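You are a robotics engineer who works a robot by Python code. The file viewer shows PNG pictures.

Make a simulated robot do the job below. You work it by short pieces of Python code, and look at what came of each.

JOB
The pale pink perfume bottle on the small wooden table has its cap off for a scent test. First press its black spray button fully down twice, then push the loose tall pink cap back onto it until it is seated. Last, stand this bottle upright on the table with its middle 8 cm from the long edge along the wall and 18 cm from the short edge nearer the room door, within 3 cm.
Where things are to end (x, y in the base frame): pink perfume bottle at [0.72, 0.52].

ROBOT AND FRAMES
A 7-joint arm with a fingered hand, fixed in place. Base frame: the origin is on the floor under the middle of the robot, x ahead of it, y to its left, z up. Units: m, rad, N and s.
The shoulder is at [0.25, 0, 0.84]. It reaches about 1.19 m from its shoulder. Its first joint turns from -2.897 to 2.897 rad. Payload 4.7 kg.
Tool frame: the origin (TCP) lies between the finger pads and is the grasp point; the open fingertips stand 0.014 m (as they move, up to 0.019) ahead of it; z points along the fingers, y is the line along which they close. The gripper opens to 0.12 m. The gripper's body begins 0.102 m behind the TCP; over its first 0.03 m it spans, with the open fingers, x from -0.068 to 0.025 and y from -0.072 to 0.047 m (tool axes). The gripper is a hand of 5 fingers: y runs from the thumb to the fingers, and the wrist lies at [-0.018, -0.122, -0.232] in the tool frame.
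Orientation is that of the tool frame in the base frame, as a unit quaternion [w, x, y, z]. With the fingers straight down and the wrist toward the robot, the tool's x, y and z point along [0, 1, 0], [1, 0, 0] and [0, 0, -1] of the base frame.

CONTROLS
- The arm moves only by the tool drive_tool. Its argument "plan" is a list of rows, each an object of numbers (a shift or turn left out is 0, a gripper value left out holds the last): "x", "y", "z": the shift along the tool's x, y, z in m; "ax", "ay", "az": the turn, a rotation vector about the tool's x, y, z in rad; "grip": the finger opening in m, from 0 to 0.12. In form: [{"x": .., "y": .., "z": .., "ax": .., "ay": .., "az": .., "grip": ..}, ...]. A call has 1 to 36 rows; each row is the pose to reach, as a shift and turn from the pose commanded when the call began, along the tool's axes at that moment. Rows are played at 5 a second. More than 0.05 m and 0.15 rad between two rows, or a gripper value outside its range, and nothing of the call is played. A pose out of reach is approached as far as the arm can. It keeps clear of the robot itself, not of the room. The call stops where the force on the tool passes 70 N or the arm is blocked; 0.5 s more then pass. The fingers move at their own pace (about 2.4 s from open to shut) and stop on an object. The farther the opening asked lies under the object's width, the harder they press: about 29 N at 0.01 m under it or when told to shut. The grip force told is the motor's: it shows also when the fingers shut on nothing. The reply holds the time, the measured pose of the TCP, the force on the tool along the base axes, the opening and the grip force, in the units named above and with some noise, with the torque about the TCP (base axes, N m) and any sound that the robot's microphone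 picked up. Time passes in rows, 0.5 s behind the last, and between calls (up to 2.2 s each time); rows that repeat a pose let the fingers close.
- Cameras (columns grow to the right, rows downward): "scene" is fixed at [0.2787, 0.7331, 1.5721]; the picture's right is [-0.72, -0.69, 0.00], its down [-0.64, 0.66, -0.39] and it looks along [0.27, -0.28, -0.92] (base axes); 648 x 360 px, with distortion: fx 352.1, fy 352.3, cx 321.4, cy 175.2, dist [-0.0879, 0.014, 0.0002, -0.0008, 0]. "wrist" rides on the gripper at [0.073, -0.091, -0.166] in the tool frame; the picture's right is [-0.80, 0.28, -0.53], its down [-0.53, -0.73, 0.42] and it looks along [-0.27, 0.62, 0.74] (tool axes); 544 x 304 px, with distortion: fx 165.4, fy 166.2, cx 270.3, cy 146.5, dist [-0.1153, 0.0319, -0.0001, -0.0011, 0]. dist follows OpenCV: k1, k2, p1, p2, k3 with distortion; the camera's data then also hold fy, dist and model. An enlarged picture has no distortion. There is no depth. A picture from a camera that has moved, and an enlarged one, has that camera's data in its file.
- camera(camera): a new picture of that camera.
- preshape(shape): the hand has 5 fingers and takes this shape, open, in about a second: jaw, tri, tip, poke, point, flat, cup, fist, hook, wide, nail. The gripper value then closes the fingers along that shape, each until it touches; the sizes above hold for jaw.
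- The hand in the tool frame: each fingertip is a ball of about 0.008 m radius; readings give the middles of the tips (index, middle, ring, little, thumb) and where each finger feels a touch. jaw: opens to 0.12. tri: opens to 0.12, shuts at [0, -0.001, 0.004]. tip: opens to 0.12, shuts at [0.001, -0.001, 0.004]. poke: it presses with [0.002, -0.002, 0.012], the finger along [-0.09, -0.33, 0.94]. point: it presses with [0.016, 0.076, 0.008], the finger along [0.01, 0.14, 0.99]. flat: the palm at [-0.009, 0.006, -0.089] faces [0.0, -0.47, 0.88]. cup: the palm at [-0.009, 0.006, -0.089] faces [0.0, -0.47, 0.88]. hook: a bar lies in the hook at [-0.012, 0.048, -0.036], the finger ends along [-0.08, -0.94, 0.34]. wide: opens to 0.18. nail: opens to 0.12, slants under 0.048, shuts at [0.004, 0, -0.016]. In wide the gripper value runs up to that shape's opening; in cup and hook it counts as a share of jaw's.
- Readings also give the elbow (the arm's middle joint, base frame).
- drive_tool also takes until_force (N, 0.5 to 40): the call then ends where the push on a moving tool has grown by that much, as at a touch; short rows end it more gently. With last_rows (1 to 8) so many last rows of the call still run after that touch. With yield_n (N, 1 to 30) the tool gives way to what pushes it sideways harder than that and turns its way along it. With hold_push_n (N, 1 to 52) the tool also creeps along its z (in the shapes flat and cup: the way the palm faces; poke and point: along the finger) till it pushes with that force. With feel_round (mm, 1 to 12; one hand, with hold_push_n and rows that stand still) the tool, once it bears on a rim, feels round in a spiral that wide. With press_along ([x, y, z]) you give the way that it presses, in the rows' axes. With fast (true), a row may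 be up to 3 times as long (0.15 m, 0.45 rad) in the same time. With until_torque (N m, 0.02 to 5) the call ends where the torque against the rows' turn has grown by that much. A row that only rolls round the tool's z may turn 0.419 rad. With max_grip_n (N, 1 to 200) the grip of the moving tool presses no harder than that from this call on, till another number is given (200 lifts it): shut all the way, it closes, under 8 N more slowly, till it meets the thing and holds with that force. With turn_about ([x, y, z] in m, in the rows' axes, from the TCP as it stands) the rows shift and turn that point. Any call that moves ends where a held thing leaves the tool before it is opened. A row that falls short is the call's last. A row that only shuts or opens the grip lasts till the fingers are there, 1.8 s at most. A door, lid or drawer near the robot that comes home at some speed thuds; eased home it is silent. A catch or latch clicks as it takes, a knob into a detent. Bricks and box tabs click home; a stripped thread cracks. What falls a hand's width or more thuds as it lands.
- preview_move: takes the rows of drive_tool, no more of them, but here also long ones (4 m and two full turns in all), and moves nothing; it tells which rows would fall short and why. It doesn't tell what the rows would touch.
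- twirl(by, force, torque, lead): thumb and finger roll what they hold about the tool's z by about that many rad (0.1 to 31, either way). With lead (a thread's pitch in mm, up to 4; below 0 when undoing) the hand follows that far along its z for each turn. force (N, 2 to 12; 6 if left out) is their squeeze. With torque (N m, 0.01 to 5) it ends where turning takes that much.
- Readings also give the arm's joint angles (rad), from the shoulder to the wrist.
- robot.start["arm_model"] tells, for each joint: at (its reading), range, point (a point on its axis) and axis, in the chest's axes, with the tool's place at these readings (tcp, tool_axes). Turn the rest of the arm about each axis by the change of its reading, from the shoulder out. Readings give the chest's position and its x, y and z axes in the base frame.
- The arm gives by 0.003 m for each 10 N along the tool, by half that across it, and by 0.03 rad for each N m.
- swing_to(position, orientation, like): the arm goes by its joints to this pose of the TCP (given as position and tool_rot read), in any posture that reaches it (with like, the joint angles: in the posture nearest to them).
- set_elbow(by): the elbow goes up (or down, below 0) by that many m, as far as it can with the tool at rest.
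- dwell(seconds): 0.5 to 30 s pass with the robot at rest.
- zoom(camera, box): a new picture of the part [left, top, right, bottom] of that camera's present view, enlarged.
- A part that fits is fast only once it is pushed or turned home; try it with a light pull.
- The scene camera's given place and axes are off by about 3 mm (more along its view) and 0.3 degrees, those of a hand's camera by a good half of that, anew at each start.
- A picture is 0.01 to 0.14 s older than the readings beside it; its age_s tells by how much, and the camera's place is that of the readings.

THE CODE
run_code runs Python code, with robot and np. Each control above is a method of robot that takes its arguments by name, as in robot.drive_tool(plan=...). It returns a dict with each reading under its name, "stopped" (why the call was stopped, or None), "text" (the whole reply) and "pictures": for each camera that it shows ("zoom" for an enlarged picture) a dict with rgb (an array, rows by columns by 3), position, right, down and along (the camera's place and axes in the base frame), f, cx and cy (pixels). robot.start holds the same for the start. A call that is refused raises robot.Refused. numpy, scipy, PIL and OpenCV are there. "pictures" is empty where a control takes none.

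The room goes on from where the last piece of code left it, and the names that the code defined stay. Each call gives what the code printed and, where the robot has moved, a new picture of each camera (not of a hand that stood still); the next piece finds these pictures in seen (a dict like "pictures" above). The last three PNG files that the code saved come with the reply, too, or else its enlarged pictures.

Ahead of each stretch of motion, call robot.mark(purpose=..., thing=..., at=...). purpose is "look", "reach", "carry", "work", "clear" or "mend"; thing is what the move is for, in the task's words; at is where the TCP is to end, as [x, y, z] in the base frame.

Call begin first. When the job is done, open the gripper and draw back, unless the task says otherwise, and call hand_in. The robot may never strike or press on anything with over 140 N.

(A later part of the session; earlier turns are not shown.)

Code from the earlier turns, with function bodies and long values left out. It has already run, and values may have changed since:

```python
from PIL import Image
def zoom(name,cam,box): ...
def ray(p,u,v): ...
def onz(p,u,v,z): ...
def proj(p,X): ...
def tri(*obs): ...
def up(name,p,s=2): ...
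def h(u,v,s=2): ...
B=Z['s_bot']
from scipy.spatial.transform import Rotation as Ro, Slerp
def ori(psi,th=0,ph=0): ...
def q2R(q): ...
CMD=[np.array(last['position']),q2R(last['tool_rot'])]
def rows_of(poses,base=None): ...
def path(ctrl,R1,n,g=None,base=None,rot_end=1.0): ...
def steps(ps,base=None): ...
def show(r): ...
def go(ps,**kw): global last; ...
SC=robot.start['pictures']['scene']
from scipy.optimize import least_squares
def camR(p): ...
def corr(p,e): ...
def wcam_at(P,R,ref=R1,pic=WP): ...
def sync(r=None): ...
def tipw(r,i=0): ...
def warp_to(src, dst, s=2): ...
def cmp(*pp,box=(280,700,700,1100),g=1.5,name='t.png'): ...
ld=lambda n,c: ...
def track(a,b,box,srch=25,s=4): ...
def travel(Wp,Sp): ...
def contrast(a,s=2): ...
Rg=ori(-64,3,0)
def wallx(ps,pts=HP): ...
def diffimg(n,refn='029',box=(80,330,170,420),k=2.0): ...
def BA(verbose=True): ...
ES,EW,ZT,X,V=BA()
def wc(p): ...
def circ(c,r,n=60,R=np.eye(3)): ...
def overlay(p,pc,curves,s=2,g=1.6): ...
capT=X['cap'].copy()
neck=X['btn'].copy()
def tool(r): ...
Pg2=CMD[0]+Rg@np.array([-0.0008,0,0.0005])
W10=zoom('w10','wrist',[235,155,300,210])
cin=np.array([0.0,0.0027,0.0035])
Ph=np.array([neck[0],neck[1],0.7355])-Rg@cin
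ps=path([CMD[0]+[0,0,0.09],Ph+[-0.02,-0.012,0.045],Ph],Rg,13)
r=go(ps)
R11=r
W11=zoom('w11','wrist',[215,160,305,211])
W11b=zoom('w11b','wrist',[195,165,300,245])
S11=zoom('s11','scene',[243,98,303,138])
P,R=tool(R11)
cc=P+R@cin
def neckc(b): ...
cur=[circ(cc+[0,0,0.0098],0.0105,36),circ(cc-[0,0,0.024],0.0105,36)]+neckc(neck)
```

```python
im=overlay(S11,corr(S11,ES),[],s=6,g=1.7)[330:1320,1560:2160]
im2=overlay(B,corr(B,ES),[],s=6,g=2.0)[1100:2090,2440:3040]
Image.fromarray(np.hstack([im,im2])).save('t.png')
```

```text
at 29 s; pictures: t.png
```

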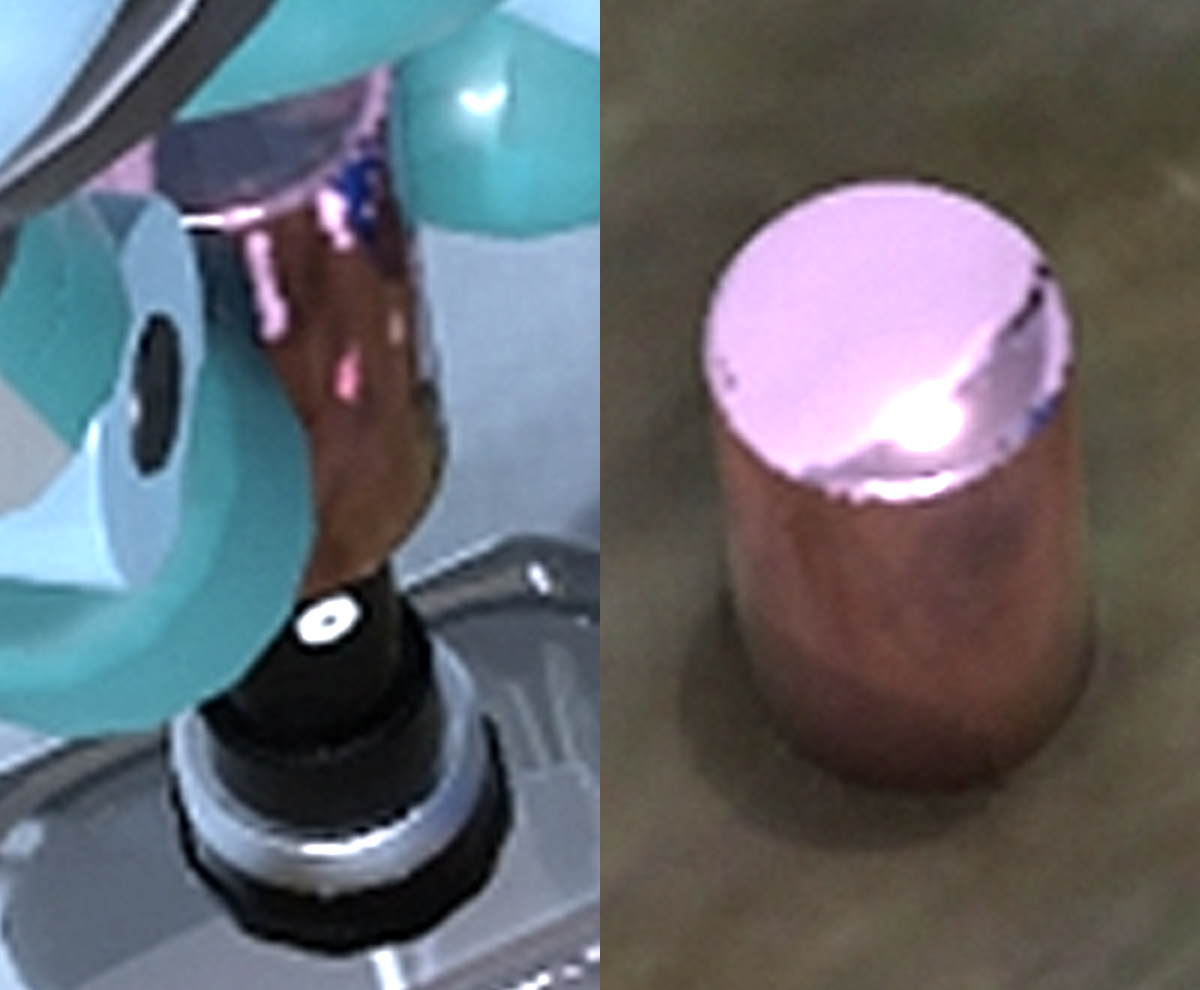

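```python
def px(pts,s,off): return (np.array(pts,float)+off+.5)/s-.5
def cdist(pc,c,r,ax,pts):
    Rz=Ro.align_vectors([ax],[[0,0,1.]])[0].as_matrix();q=proj(pc,circ(c,r,720,Rz));m=q.mean(0);out=[]
    for p in pts:
        d=np.linalg.norm(q-p,axis=1);i=d.argmin();t=q[(i+1)%719]-q[i-1 if i else 718];n=np.array([t[1],-t[0]])/np.linalg.norm(t)
        if n@(q[i]-m)<0:n=-n
        out.append(n@(p-q[i]))
    return np.array(out)
def sdist(pc,c,r,ax,pts):
    out=[]
    for p in pts:
        o,d=ray(pc,*p);n=np.cross(d,ax);n/=np.linalg.norm(n);out.append((abs((o-c)@n)-r)*pc['f']/np.linalg.norm(o-c))
    return np.array(out)
Bc=corr(B,ES);Sc=corr(S11,ES)
# size from the standing cap
top0=px([(705,340),(735,250),(800,197),(885,181),(970,200),(1040,258),(1072,340),(1055,410),(990,475),(900,503),(810,485),(735,425)],6,(2440-600,1100))
bot0=px([(770,715),(830,768),(920,793),(1000,775),(1060,725),(1090,660)],6,(2440-600,1100));sid0=px([(720,470),(732,570),(1082,470),(1090,590)],6,(2440-600,1100))
up_=np.array([0,0,1.])
def f(x):
    b=np.array([x[0],x[1],0.5995]);return np.r_[cdist(Bc,b+up_*x[2],x[3],up_,top0),cdist(Bc,b,x[4],up_,bot0),sdist(Bc,b,x[4],up_,sid0)]
s=least_squares(f,[.7,.39,.034,.0105,.0105],x_scale=.001);print('standing',s.x.round(5),np.abs(s.fun).max());Hc,rt,rb=s.x[2:]
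wt=px([(590,63),(640,76),(690,122),(722,178),(735,245),(722,305),(690,348),(650,364),(600,356),(545,73)],3,(450,100))
ws=px([(385,175),(340,203),(300,228)],3,(450,100));wb=px([(262,265),(245,300),(240,340),(246,385),(258,412),(272,433)],3,(450,100))
wr=px([(100,370),(68,410),(58,455),(68,497),(110,540),(160,557),(205,550)],3,(450,100))
st=px([(185,228),(240,228),(300,205),(355,160),(385,110),(392,70)],6,(1560,330));ss=px([(418,240),(430,320),(442,390)],6,(1560,330));sb=px([(446,450),(432,505),(395,550),(350,583),(310,600)],6,(1560,330))
sr=px([(168,800),(190,865),(245,925),(340,953),(430,928),(495,865),(513,800),(497,725)],6,(1560,330))
def f(x):
    return np.r_[cdist(Sc,np.array([x[0],x[1],0.674]),x[2],up_,sr)]
s=least_squares(f,[.772,.431,.009],x_scale=.001);print('ring scene',s.x.round(5),np.abs(s.fun).max());ring=np.array([s.x[0],s.x[1],0.674]);rr=s.x[2]
def f(x):
    Wc=corr(W11,EW+np.r_[x[5:11]]);b=x[:3];ax=np.array([x[3],x[4],1.]);ax/=np.linalg.norm(ax)
    return np.r_[cdist(Wc,b+ax*Hc,rt,ax,wt)/1.2,sdist(Wc,b,rb,ax,ws)/1,cdist(Wc,b,rb,ax,wb)/1,cdist(Wc,ring,rr,up_,wr)/1,
      cdist(Sc,b+ax*Hc,rt,ax,st)/1,sdist(Sc,b,rb,ax,ss)/.7,cdist(Sc,b,rb,ax,sb)/.7,x[5:8]/.001,x[8:11]/.003,(b[2]-(0.6+0.7395-0.6275))/0.0015]
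s=least_squares(f,[.772,.431,.712,0,0]+[0]*6,x_scale=.001);x=s.x;sd=np.sqrt(np.diag(np.linalg.inv(s.jac.T@s.jac)))
print('cap bottom',x[:3].round(4),sd[:3].round(4),'tilt deg',np.degrees(x[3:5]).round(1),np.degrees(sd[3:5]).round(1),x[5:].round(4),'cost',s.cost,np.abs(s.fun).max())
capb=x[:3].copy();cax=np.array([x[3],x[4],1.]);cax/=np.linalg.norm(cax);Rz=Ro.align_vectors([cax],[up_])[0].as_matrix()
cur=[circ(capb,rb,40,Rz),circ(capb+cax*Hc,rt,40,Rz),circ(ring,rr,30)]
Image.fromarray(np.hstack([overlay(W11,corr(W11,EW+x[5:]),cur,s=3,g=2)[100:750,450:1250],overlay(S11,Sc,cur,s=3)[80:730,700:1150]])).save('t.png')
print('neck',neck,'ring',ring)
```

```text
standing [0.70054 0.3903  0.03463 0.01051 0.01033] 0.9403854150849891
ring scene [0.77287 0.4308  0.00963] 0.8263914092891822
cap bottom [0.771  0.4324 0.7136] [0.0002 0.0002 0.0003] tilt deg [-1.1 -2.7] [0.3 0.4] [-0.0002 -0.0016 -0.0002 -0.0004 -0.0012 -0.0018] cost 17.77913644741621 2.9477367566064343
neck [0.77262691 0.4308841  0.7038651 ] ring [0.77286505 0.43079611 0.674     ]
at 29 s; pictures: t.png
```

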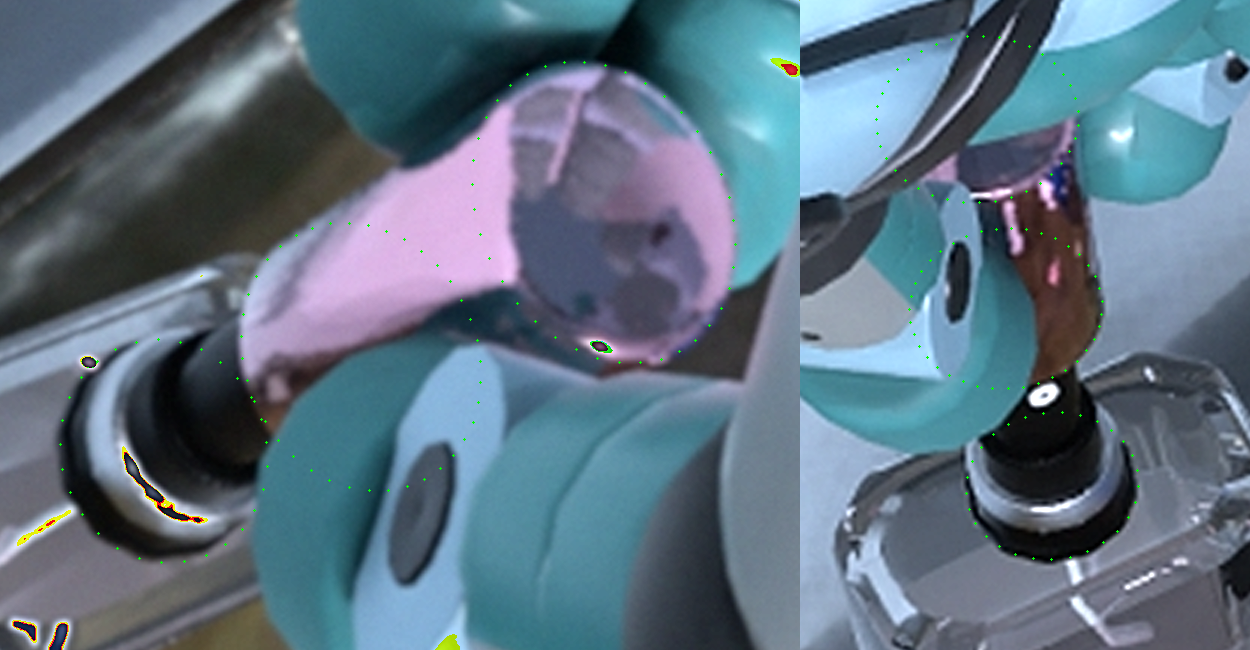

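```python
axisxy=np.array([0.7727,0.4308])
dR=Ro.align_vectors([up_],[cax])[0].as_matrix()
Rk=dR@CMD[1];off=CMD[1].T@(capb-CMD[0])   # cap mouth in the commanded tool frame
def capat(z,d=(0,0)): return np.array([axisxy[0]+d[0],axisxy[1]+d[1],z])-Rk@off
Rh=Ro.from_rotvec(0.6*Ro.from_matrix(dR).as_rotvec()).as_matrix()@CMD[1]
ps=[(np.array([*(0.4*capb[:2]+0.6*axisxy),0.7125])-Rh@off,Rh),(capat(0.710),Rk)]+[(capat(z),Rk) for z in (0.706,0.701,0.696,0.692,0.688,0.685,0.682,0.680,0.678,0.676,0.674,0.672,0.670)]
print(wallx(ps).max(),capat(0.674))
robot.mark(purpose='work',thing='tall pink cap',at=[float(v) for v in capat(0.673)])
r=go(ps,until_force=3);R12=r
P,R=tool(r);print('mouth',P+R@(tool(R11)[1].T@(capb-tool(R11)[0])))
W12=zoom('w12','wrist',[215,160,305,211]);up('w12',W12)
S12=zoom('s12','scene',[243,98,303,138]);up('s12',S12)
```

```text
0.819 [0.77344935 0.43285213 0.69933026]
time: 32.3
position: [0.7734, 0.4328, 0.7075]
tool_rot: [0.014, 0.975, 0.223, 0.011]
contact_force: [-0.3, 0.0, 0.6]
ft_torque: [0.0, -0.02, 0.01]
finger_gap: 0.0147
finger_force: 19.2
shape: tri
fingertips: [[0.0098, 0.0141, 0.0037], [-0.0104, 0.0149, 0.0039], [-0.0302, -0.0049, -0.0777], [-0.0441, -0.0069, -0.0836], [-0.0002, -0.0147, 0.0031]]
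touch: [[0.0062, 0.01, 0.0038], [-0.0067, 0.0099, 0.005], -, -, [-0.0008, -0.0079, 0.0027]]
joint angles: [-0.88, 0.489, 0.436, 1.311, -0.644, 1.283, 2.313]
elbow: [0.4655, 0.2612, 1.1703]
joints allow a turn about the tool's z of: [1.047, -1.745]
chest position: [0.2509, 0.0003, 0.8403]
chest axes: [[1.0, 0.0, -0.0001], [0.0, 1.0, -0.0001], [0.0001, 0.0001, 1.0]]
stopped in row 12: the force on the tool changed by as much as was asked; the commanded pose now lies on the row's line, as far along as the tool got
mouth [0.7742152  0.43090206 0.68072782]
w12 {'position': array([0.7945, 0.5525, 0.8727]), 'right': array([-0.6152, -0.5903,  0.5225]), 'down': array([-0.7866,  0.4168, -0.4554]), 'along': array([ 0.0511, -0.6912, -0.7208]), 'f': 963.7, 'cx': 334.2, 'cy': -78.2, 'age_s': 0.02, 'rgb': (307, 544, 3)}
s12 {'position': array([0.2787, 0.7331, 1.5721]), 'right': array([-0.7202, -0.6938,  0.    ]), 'down': array([-0.6376,  0.6619, -0.3941]), 'along': array([ 0.2734, -0.2838, -0.9191]), 'f': 3114.2, 'cx': 755.0, 'cy': 688.2, 'age_s': 0.037, 'rgb': (359, 648, 3)}
at 32 s; pictures: scene, wrist, w12.png, s12.png
```

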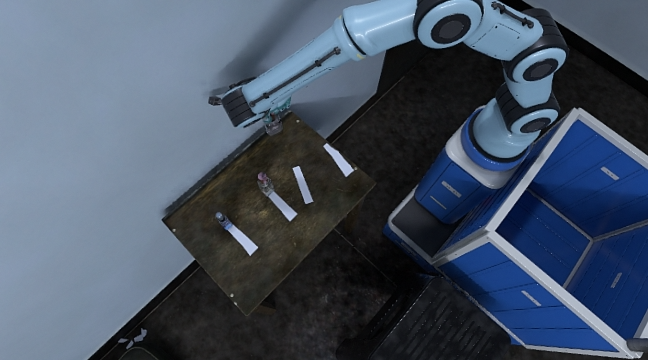

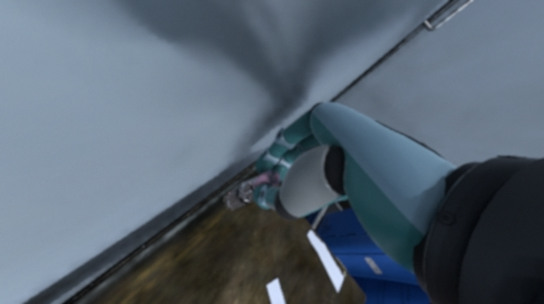

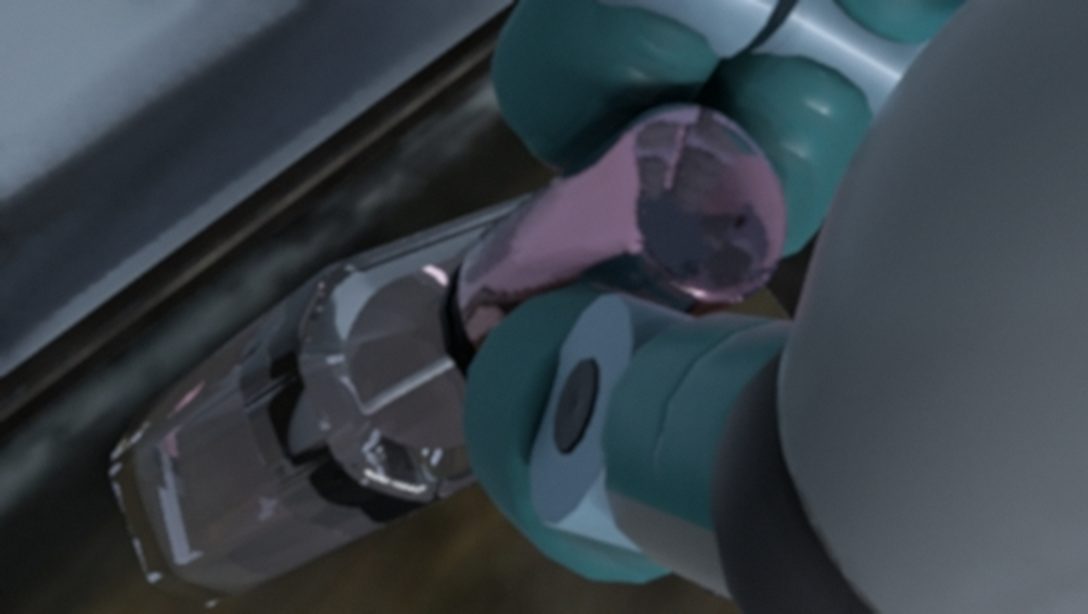

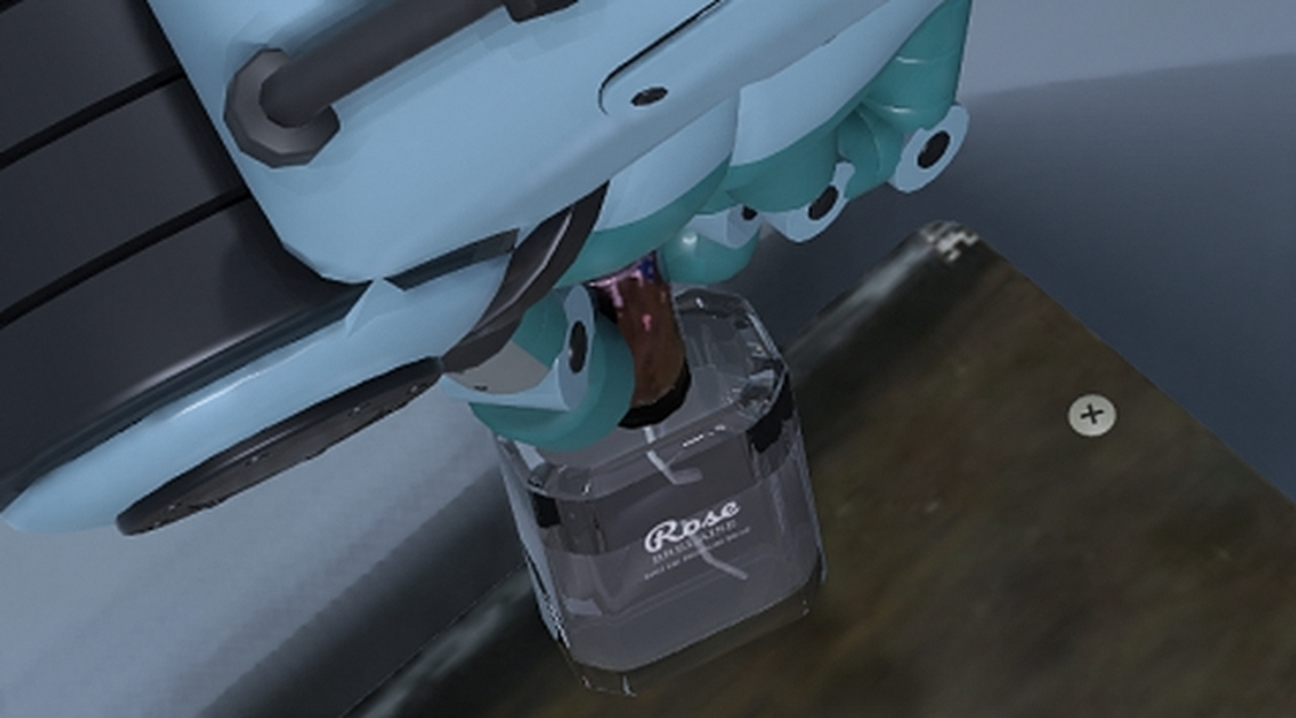

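```python
cur=[circ([*axisxy,0.681],rb,40),circ([*axisxy,0.681+Hc],rt,40),circ(ring,rr,30)]
a=overlay(S12,Sc,cur,s=6,g=1.7)[650:1400,1650:2250];b=overlay(S12,Sc,[],s=6,g=1.7)[650:1400,1650:2250]
Image.fromarray(np.hstack([a,b])).save('t.png')
Image.fromarray(overlay(W12,corr(W12,EW+x[5:]),cur,s=3,g=2.)[100:750,450:1250]).save('t2.png')
```

```text
at 32 s; pictures: t.png, t2.png
```

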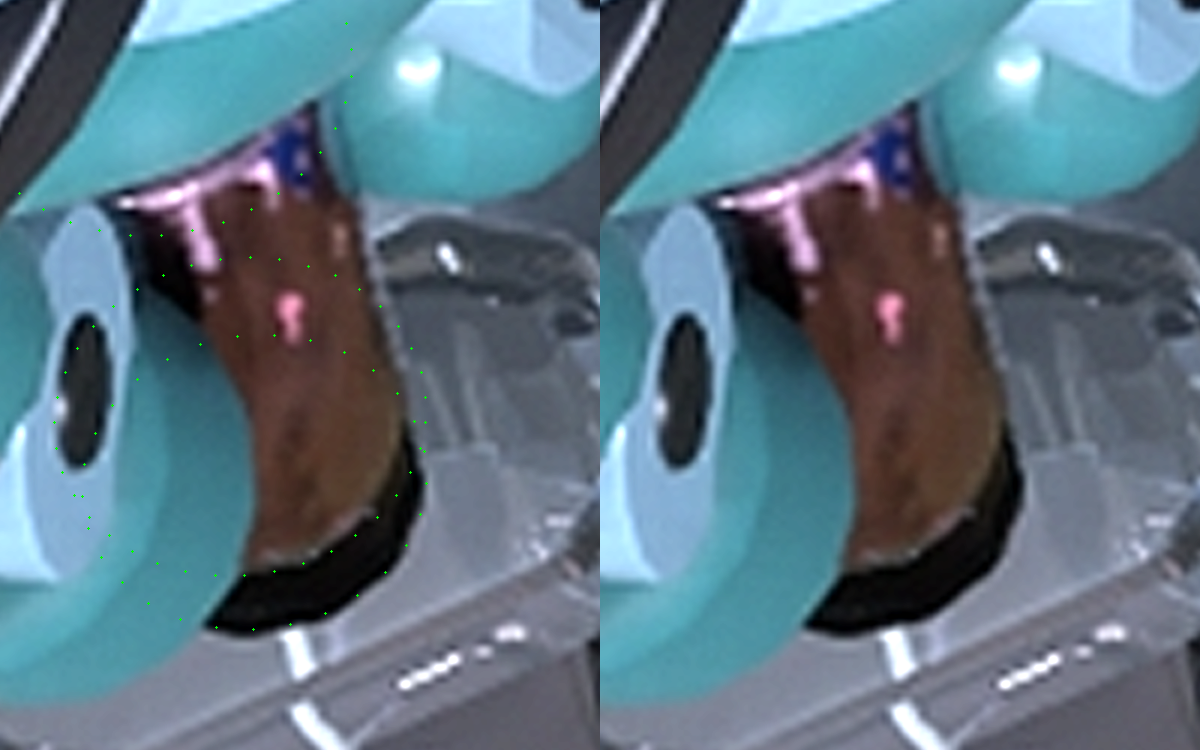

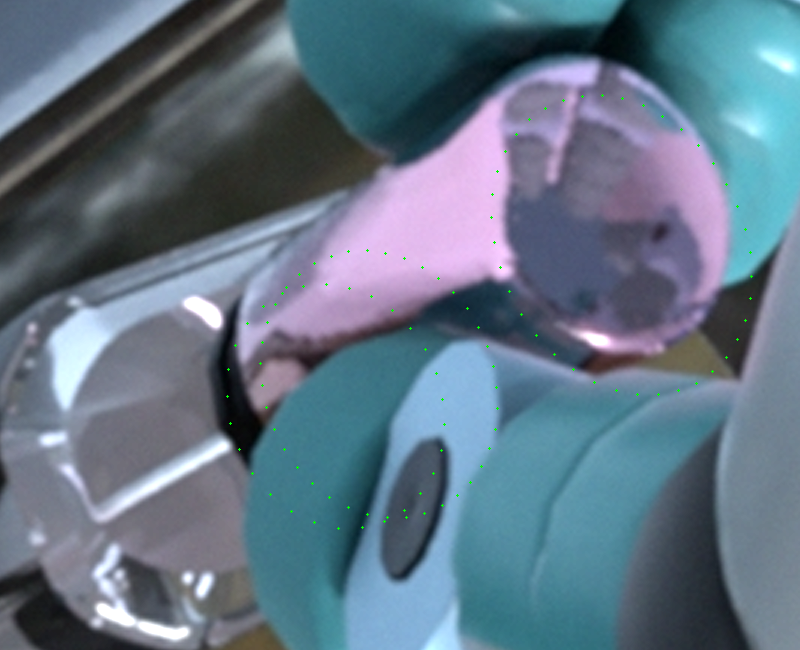

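```python
CMD[1]=Rk.copy();CMD[0]=np.array([*capat(0.68)[:2],0.7073])
mouth=CMD[0]+Rk@off
Rk2=Ro.from_euler('y',-0.8,degrees=True).as_matrix()@Rk
m2=mouth+[-0.0010,-0.0001,0]
ps=[(m2+[0,0,dz]-Rk2@off,Rk2) for dz in (0.0004,0.0,-0.001)+tuple(-0.001-0.0015*i for i in range(1,12))]
r=go(ps,until_force=14);R13=r
W13=zoom('w13','wrist',[215,160,305,211]);up('w13',W13)
S13=zoom('s13','scene',[243,98,303,138])
Image.fromarray(np.hstack([overlay(p,Sc,[],s=6,g=1.7)[650:1400,1650:2250] for p in (S12,S13)])).save('t.png')
```

```text
time: 35.5
position: [0.7728, 0.4333, 0.697]
tool_rot: [0.016, 0.974, 0.223, 0.018]
contact_force: [-0.2, -0.6, 12.9]
ft_torque: [-0.09, -0.01, 0.02]
finger_gap: 0.0151
finger_force: 20.3
shape: tri
fingertips: [[0.0098, 0.0141, 0.0037], [-0.0107, 0.0137, 0.0047], [-0.0302, -0.0049, -0.0777], [-0.0441, -0.0069, -0.0836], [0.0007, -0.0148, 0.0031]]
touch: [[0.006, 0.0094, 0.0041], [-0.0064, 0.0094, 0.0058], -, -, [-0.0002, -0.0087, 0.0036]]
joint angles: [-0.883, 0.492, 0.449, 1.316, -0.658, 1.265, 2.34]
elbow: [0.4618, 0.26, 1.1633]
joints allow a turn about the tool's z of: [1.047, -4.363]
chest position: [0.2506, 0.0001, 0.8404]
chest axes: [[1.0, -0.0001, 0.0003], [0.0001, 1.0, 0.0001], [-0.0003, -0.0001, 1.0]]
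heard: snap
w13 {'position': array([0.7894, 0.5513, 0.862 ]), 'right': array([-0.6243, -0.5907,  0.5112]), 'down': array([-0.7787,  0.4179, -0.4681]), 'along': array([ 0.0628, -0.6902, -0.7208]), 'f': 963.7, 'cx': 334.2, 'cy': -78.2, 'age_s': 0.036, 'rgb': (307, 544, 3)}
s13 {'position': array([0.2787, 0.7331, 1.5721]), 'right': array([-0.7202, -0.6938,  0.    ]), 'down': array([-0.6376,  0.6619, -0.3941]), 'along': array([ 0.2734, -0.2838, -0.9191]), 'f': 3114.2, 'cx': 755.0, 'cy': 688.2, 'age_s': 0.052, 'rgb': (359, 648, 3)}
at 36 s; pictures: scene, wrist, w13.png, s13.png, t.png
```

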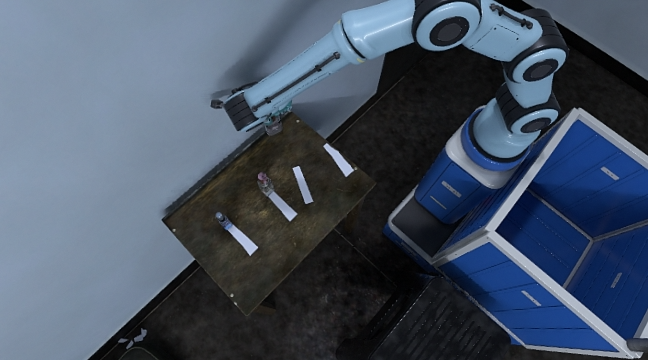

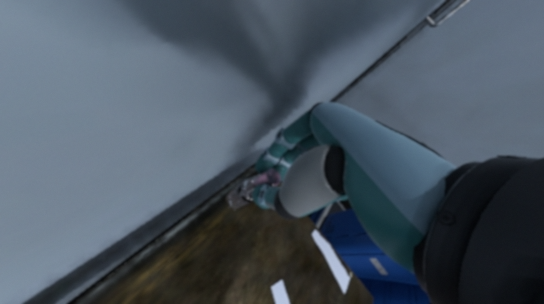

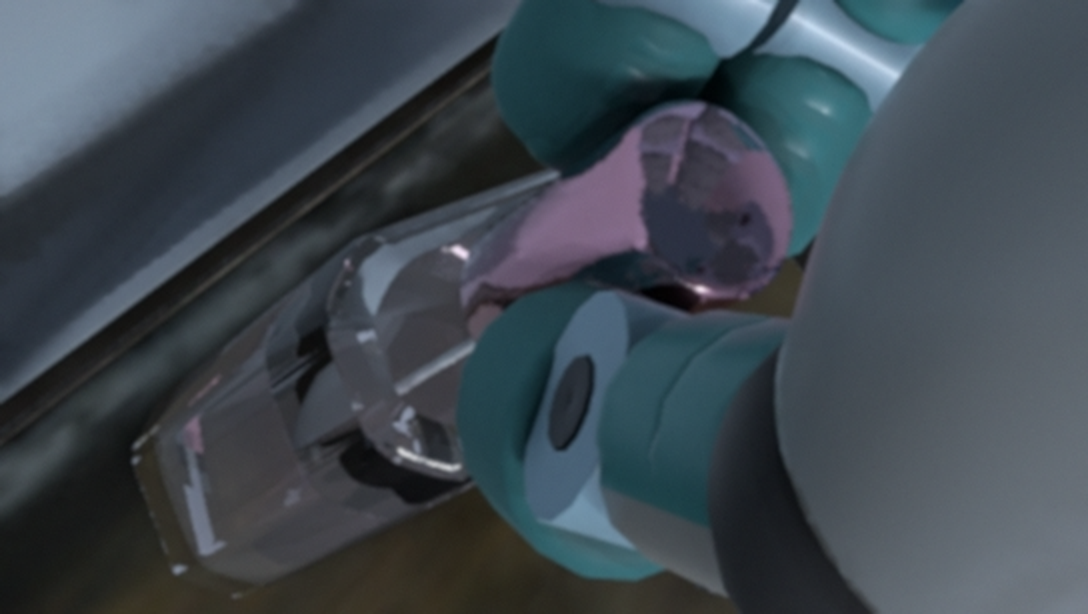

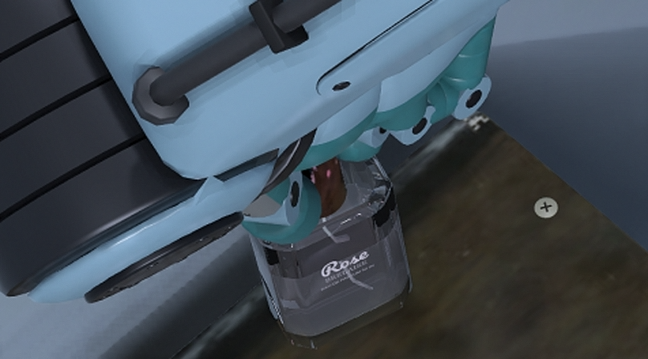

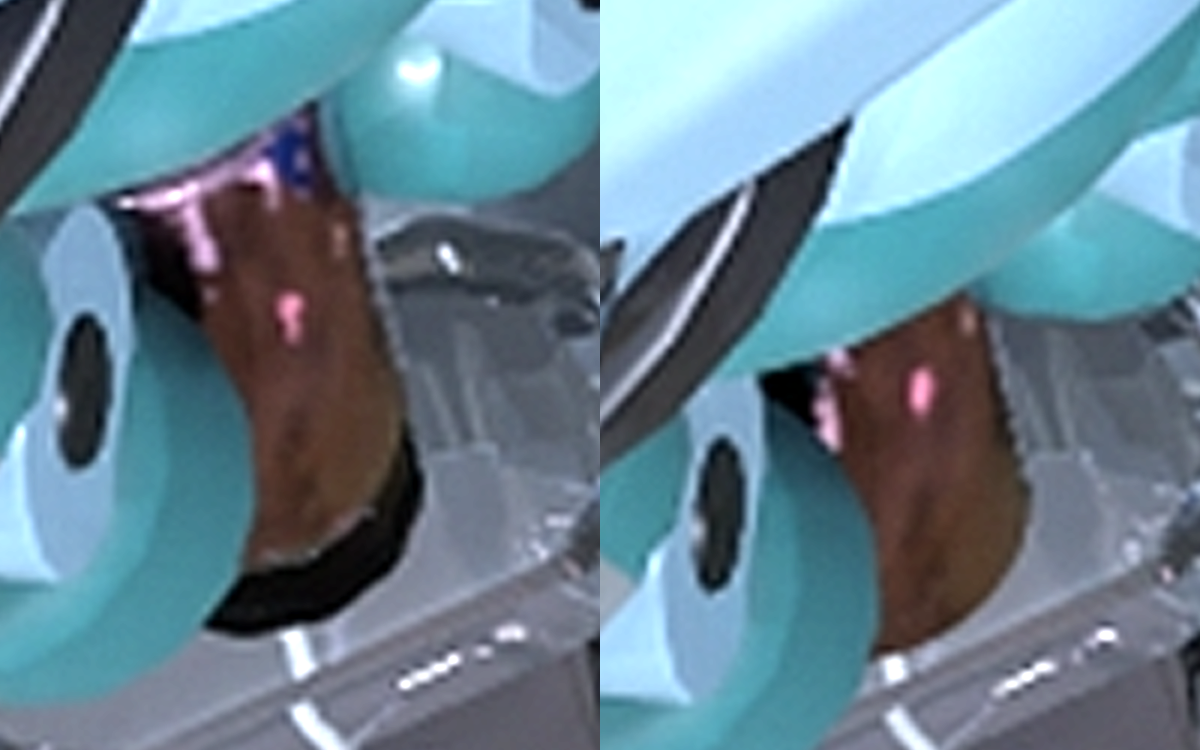

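```python
robot.mark(purpose='carry',thing='pink perfume bottle',at=[0.72,0.522,0.699])
Pz=CMD[0].copy();print(Pz)
ps=[(np.array([Pz[0],Pz[1],z]),Rk2) for z in (0.693,0.697,0.700,0.703,0.706,0.708,0.708,0.708)]
r=go(ps);R14=r
W14=zoom('w14','wrist',[215,160,305,211]);up('w14',W14)
S14=zoom('s14','scene',[243,98,303,138])
Image.fromarray(np.hstack([overlay(p,Sc,[],s=4,g=1.7)[450:1436,950:1750] for p in (S13,S14)])).save('t.png')
print('label',track(S13['rgb'],S14['rgb'],(318,245,378,285),30),'body in wrist',track(W13['rgb'],W14['rgb'],(130,160,225,255),30),'cap in wrist',track(W13['rgb'],W14['rgb'],(315,45,400,150),10))
```

```text
[0.77209561 0.43275213 0.68980799]
time: 37.2
position: [0.7718, 0.4314, 0.7076]
tool_rot: [0.015, 0.975, 0.222, 0.017]
contact_force: [0.5, 0.3, -0.9]
mean force: [0.35, -0.68, -1.06]
ft_torque: [0.0, 0.04, -0.02]
finger_gap: 0.0151
finger_force: 19.4
shape: tri
fingertips: [[0.0098, 0.0141, 0.0037], [-0.0107, 0.0137, 0.0047], [-0.0302, -0.0049, -0.0777], [-0.0441, -0.0069, -0.0836], [0.0007, -0.0148, 0.0031]]
touch: [[0.0062, 0.0099, 0.0039], [-0.0074, 0.0103, 0.005], -, -, [0.0001, -0.0084, 0.0035]]
joint angles: [-0.883, 0.48, 0.442, 1.316, -0.653, 1.279, 2.328]
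elbow: [0.4607, 0.2567, 1.1692]
joints allow a turn about the tool's z of: [1.047, -1.745]
chest position: [0.2509, 0.0004, 0.8403]
chest axes: [[1.0, 0.0, -0.0001], [0.0, 1.0, -0.0002], [0.0001, 0.0002, 1.0]]
w14 {'position': array([0.7902, 0.5513, 0.8726]), 'right': array([-0.6216, -0.5914,  0.5138]), 'down': array([-0.7811,  0.4182, -0.4637]), 'along': array([ 0.0594, -0.6895, -0.7218]), 'f': 963.7, 'cx': 334.2, 'cy': -78.2, 'age_s': 0.035, 'rgb': (307, 544, 3)}
s14 {'position': array([0.2787, 0.7331, 1.5721]), 'right': array([-0.7202, -0.6938,  0.    ]), 'down': array([-0.6376,  0.6619, -0.3941]), 'along': array([ 0.2734, -0.2838, -0.9191]), 'f': 3114.2, 'cx': 755.0, 'cy': 688.2, 'age_s': 0.051, 'rgb': (359, 648, 3)}
label (array([-2. , -9.5]), 0.97) body in wrist (array([-9.  ,  3.75]), 0.95) cap in wrist (array([-3. ,  2.5]), 0.94)
at 37 s; pictures: scene, wrist, w14.png, s14.png, t.png
```

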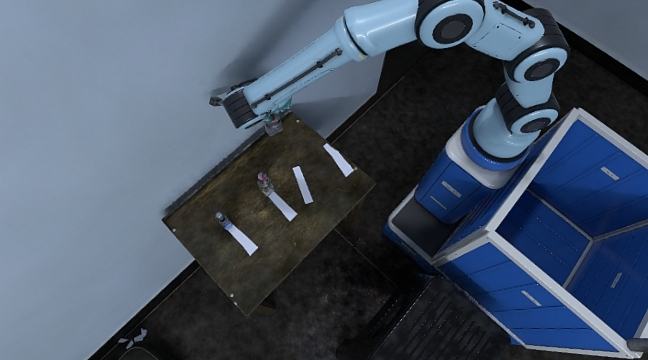

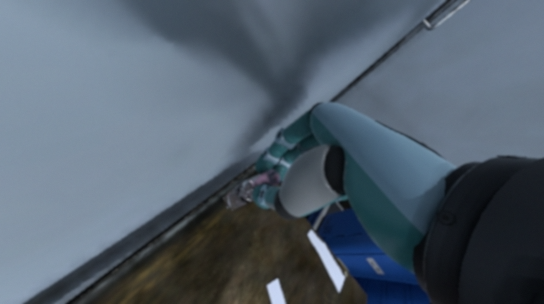

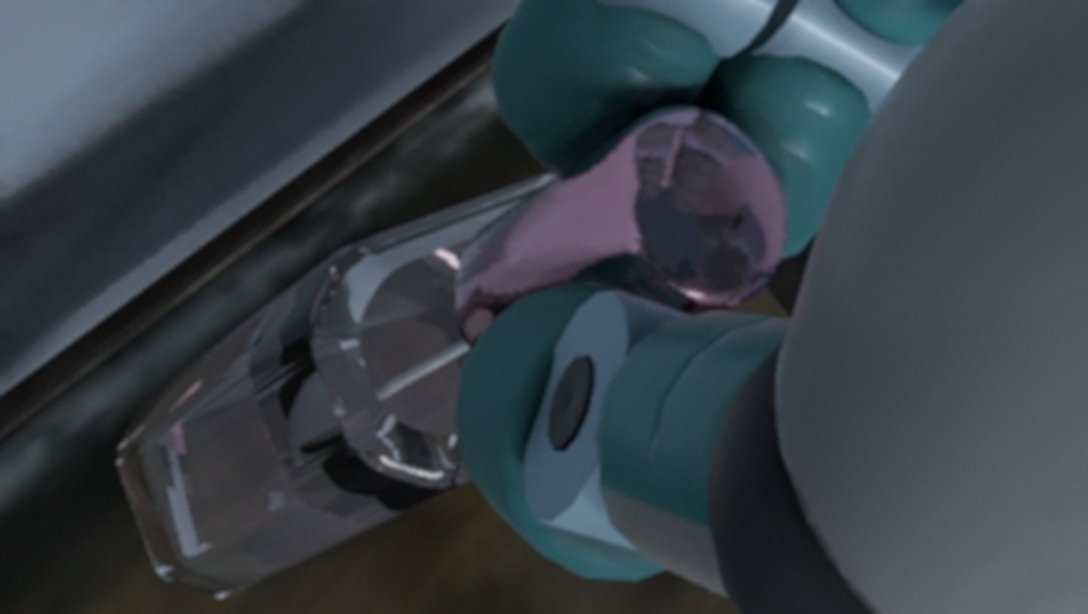

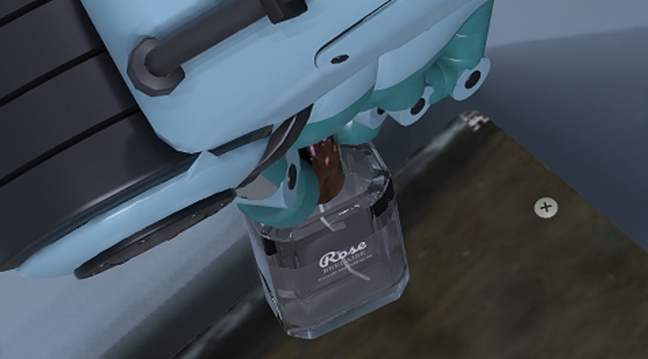

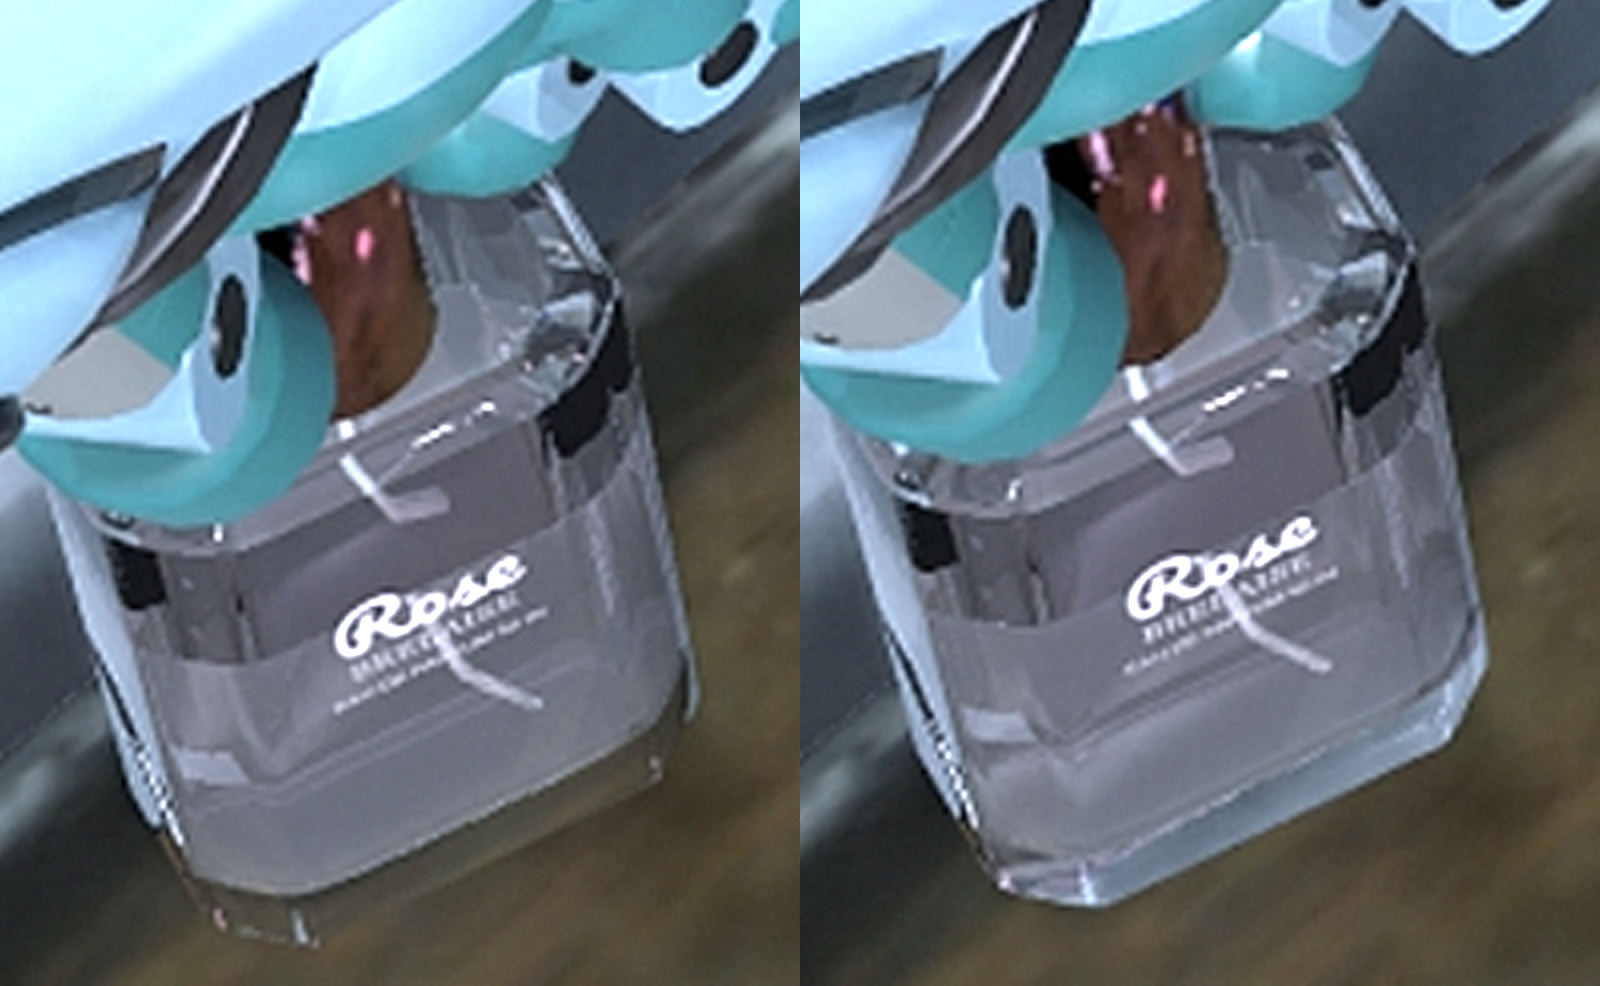

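```python
d=np.array([0.720-0.7727,0.520-0.4308,0.])
Pe=CMD[0]+d
ps=path([CMD[0]+0.15*d+[0,0,0.008],Pe+[0,0,0.010],np.array([Pe[0],Pe[1],0.7065])],Rk2,13)
ps+=[(np.array([Pe[0],Pe[1],z]),Rk2) for z in (0.7045,0.7025,0.7005,0.698,0.6955,0.693,0.693,0.693)]
print(steps(ps),Pe)
r=go(ps);R15=r
W15=zoom('w15','wrist',[205,160,305,230]);up('w15',W15)
uv=proj(corr(SC,ES),[0.72,0.52,0.65])[0];print(uv)
S15=zoom('s15','scene',[int(uv[0])-45,int(uv[1])-30,int(uv[0])+45,int(uv[1])+40]);up('s15',S15)
```

```text
(np.float64(0.016492736134455076), 5.120305278582355e-17) [0.71939561 0.52195213 0.708     ]
time: 41.5
position: [0.7201, 0.5226, 0.7005]
tool_rot: [0.015, 0.974, 0.224, 0.019]
contact_force: [0.9, -0.7, 10.5]
mean force: [1.1, 0.13, 9.58]
ft_torque: [-0.05, -0.01, -0.01]
finger_gap: 0.0151
finger_force: 19.9
shape: tri
fingertips: [[0.0098, 0.0141, 0.0037], [-0.0108, 0.0139, 0.0037], [-0.0302, -0.0049, -0.0777], [-0.0441, -0.0069, -0.0836], [-0.0001, -0.0153, 0.0029]]
touch: [[0.0059, 0.0098, 0.0044], [-0.008, 0.0105, 0.0042], -, -, [-0.0012, -0.008, 0.0029]]
joint angles: [-1.016, 0.59, 0.401, 1.192, -0.588, 1.382, 2.386]
elbow: [0.443, 0.3084, 1.1392]
joints allow a turn about the tool's z of: [0.873, -1.92]
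chest position: [0.2507, 0.0002, 0.8404]
chest axes: [[1.0, -0.0001, 0.0001], [0.0001, 1.0, 0.0], [-0.0001, 0.0, 1.0]]
w15 {'position': array([0.7365, 0.6392, 0.8645]), 'right': array([-0.6244, -0.592 ,  0.5096]), 'down': array([-0.7785,  0.4183, -0.468 ]), 'along': array([ 0.0639, -0.6889, -0.7221]), 'f': 691.4, 'cx': 339.2, 'cy': -56.6, 'age_s': 0.033, 'rgb': (307, 544, 3)}
[263.08590084 152.75028003]
s15 {'position': array([0.2787, 0.7331, 1.5721]), 'right': array([-0.7202, -0.6938,  0.    ]), 'down': array([-0.6376,  0.6619, -0.3941]), 'along': array([ 0.2734, -0.2838, -0.9191]), 'f': 1793.5, 'cx': 623.7, 'cy': 273.1, 'age_s': 0.049, 'rgb': (359, 648, 3)}
at 42 s; pictures: scene, wrist, w15.png, s15.png
```

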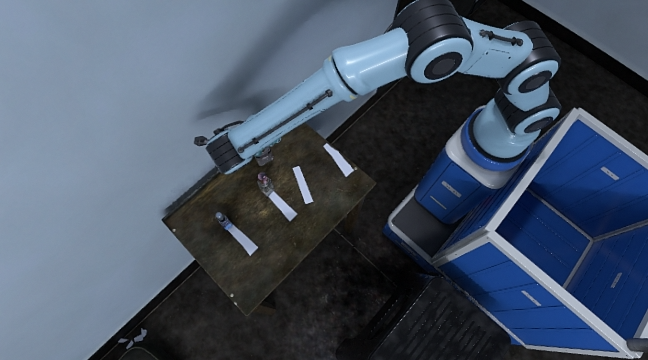

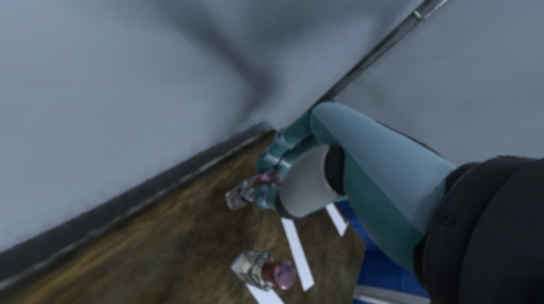

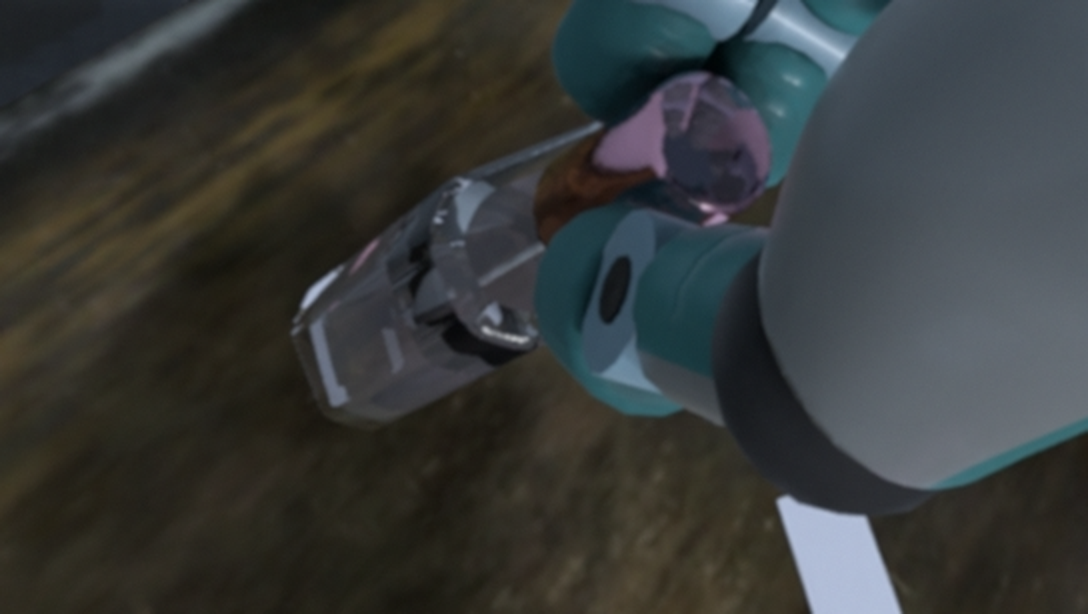

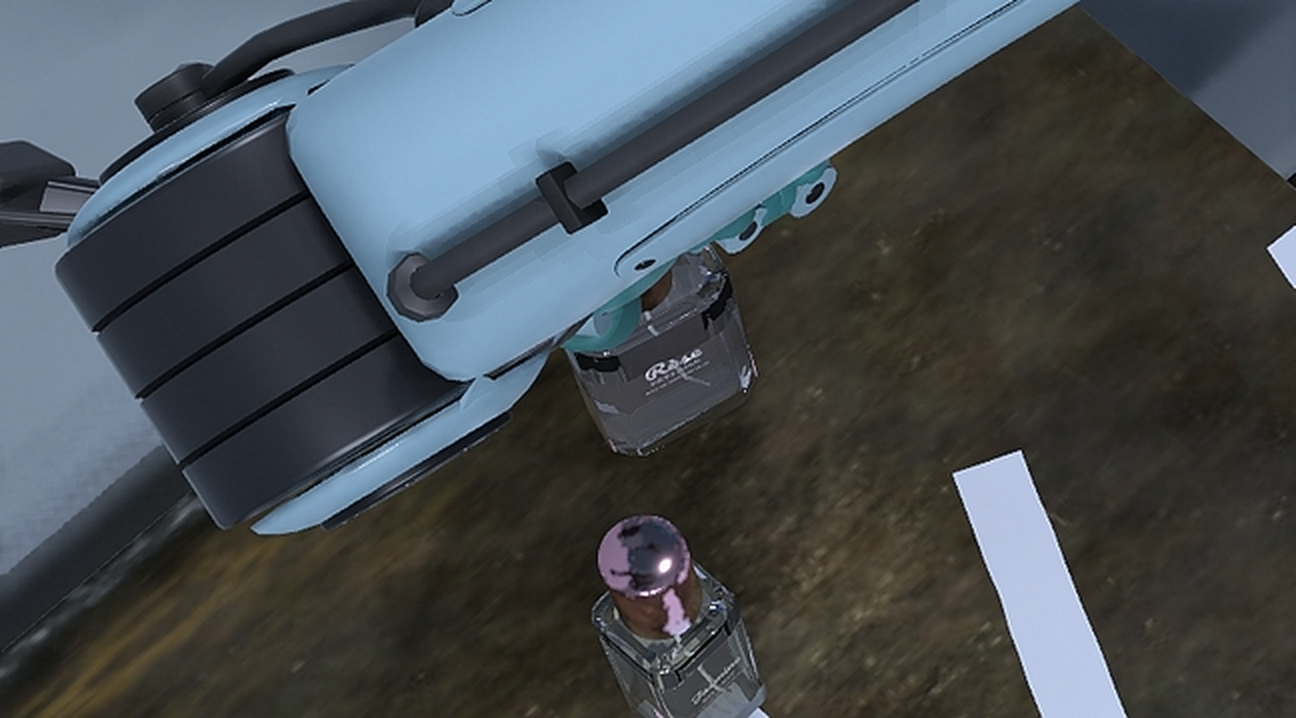

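```python
end=np.array([0.61,0.39,0.84])
robot.mark(purpose='clear',thing='pink perfume bottle',at=end.tolist())
xy=Pe[:2]
ps=[(np.array([*xy,0.697]),Rk2),(np.array([*xy,0.7005]),Rk2),(np.array([*xy,0.7005]),Rk2,0.046)]
b=(ps[-1][0],Rk2)
ret=path([np.array([*xy,0.79]),np.array([0.70,0.50,0.83]),end],Rk2,14,base=b)
ps+=[(p[0],p[1],0.046 if p[0][2]<0.745 else 0.10) for p in ret]
print(steps(ps))
r=go(ps);R16=r
S16=zoom('s16','scene',[233,128,293,172]);up('s16',S16)
S16b=zoom('s16b','scene',[150,95,390,325]);up('s16b',S16b)
```

```text
(np.float64(0.026728376529208613), 5.120305278582355e-17)
time: 46.7
position: [0.6104, 0.3893, 0.8401]
tool_rot: [0.015, 0.974, 0.224, 0.018]
contact_force: [-0.4, 0.2, -0.4]
ft_torque: [-0.01, -0.02, 0.0]
finger_gap: 0.0999
finger_force: 0.0
shape: tri
fingertips: [[0.0114, 0.0576, 0.0049], [-0.0097, 0.0584, 0.004], [-0.0288, -0.008, -0.0664], [-0.0433, -0.0088, -0.0735], [-0.0005, -0.0589, 0.0038]]
joint angles: [-1.056, 0.094, 0.454, 1.602, -0.567, 1.431, 2.393]
elbow: [0.3412, 0.1628, 1.268]
joints allow a turn about the tool's z of: [0.873, -1.745]
chest position: [0.2509, 0.0003, 0.8403]
chest axes: [[1.0, 0.0, -0.0001], [0.0, 1.0, -0.0001], [0.0001, 0.0001, 1.0]]
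s16 {'position': array([0.2787, 0.7331, 1.5721]), 'right': array([-0.7202, -0.6938,  0.    ]), 'down': array([-0.6376,  0.6619, -0.3941]), 'along': array([ 0.2734, -0.2838, -0.9191]), 'f': 2854.6, 'cx': 800.0, 'cy': 385.4, 'age_s': 0.031, 'rgb': (359, 648, 3)}
s16b {'position': array([0.2787, 0.7331, 1.5721]), 'right': array([-0.7202, -0.6938,  0.    ]), 'down': array([-0.6376,  0.6619, -0.3941]), 'along': array([ 0.2734, -0.2838, -0.9191]), 'f': 532.9, 'cx': 405.3, 'cy': 124.3, 'age_s': 0.031, 'rgb': (359, 648, 3)}
at 47 s; pictures: scene, wrist, s16.png, s16b.png
```

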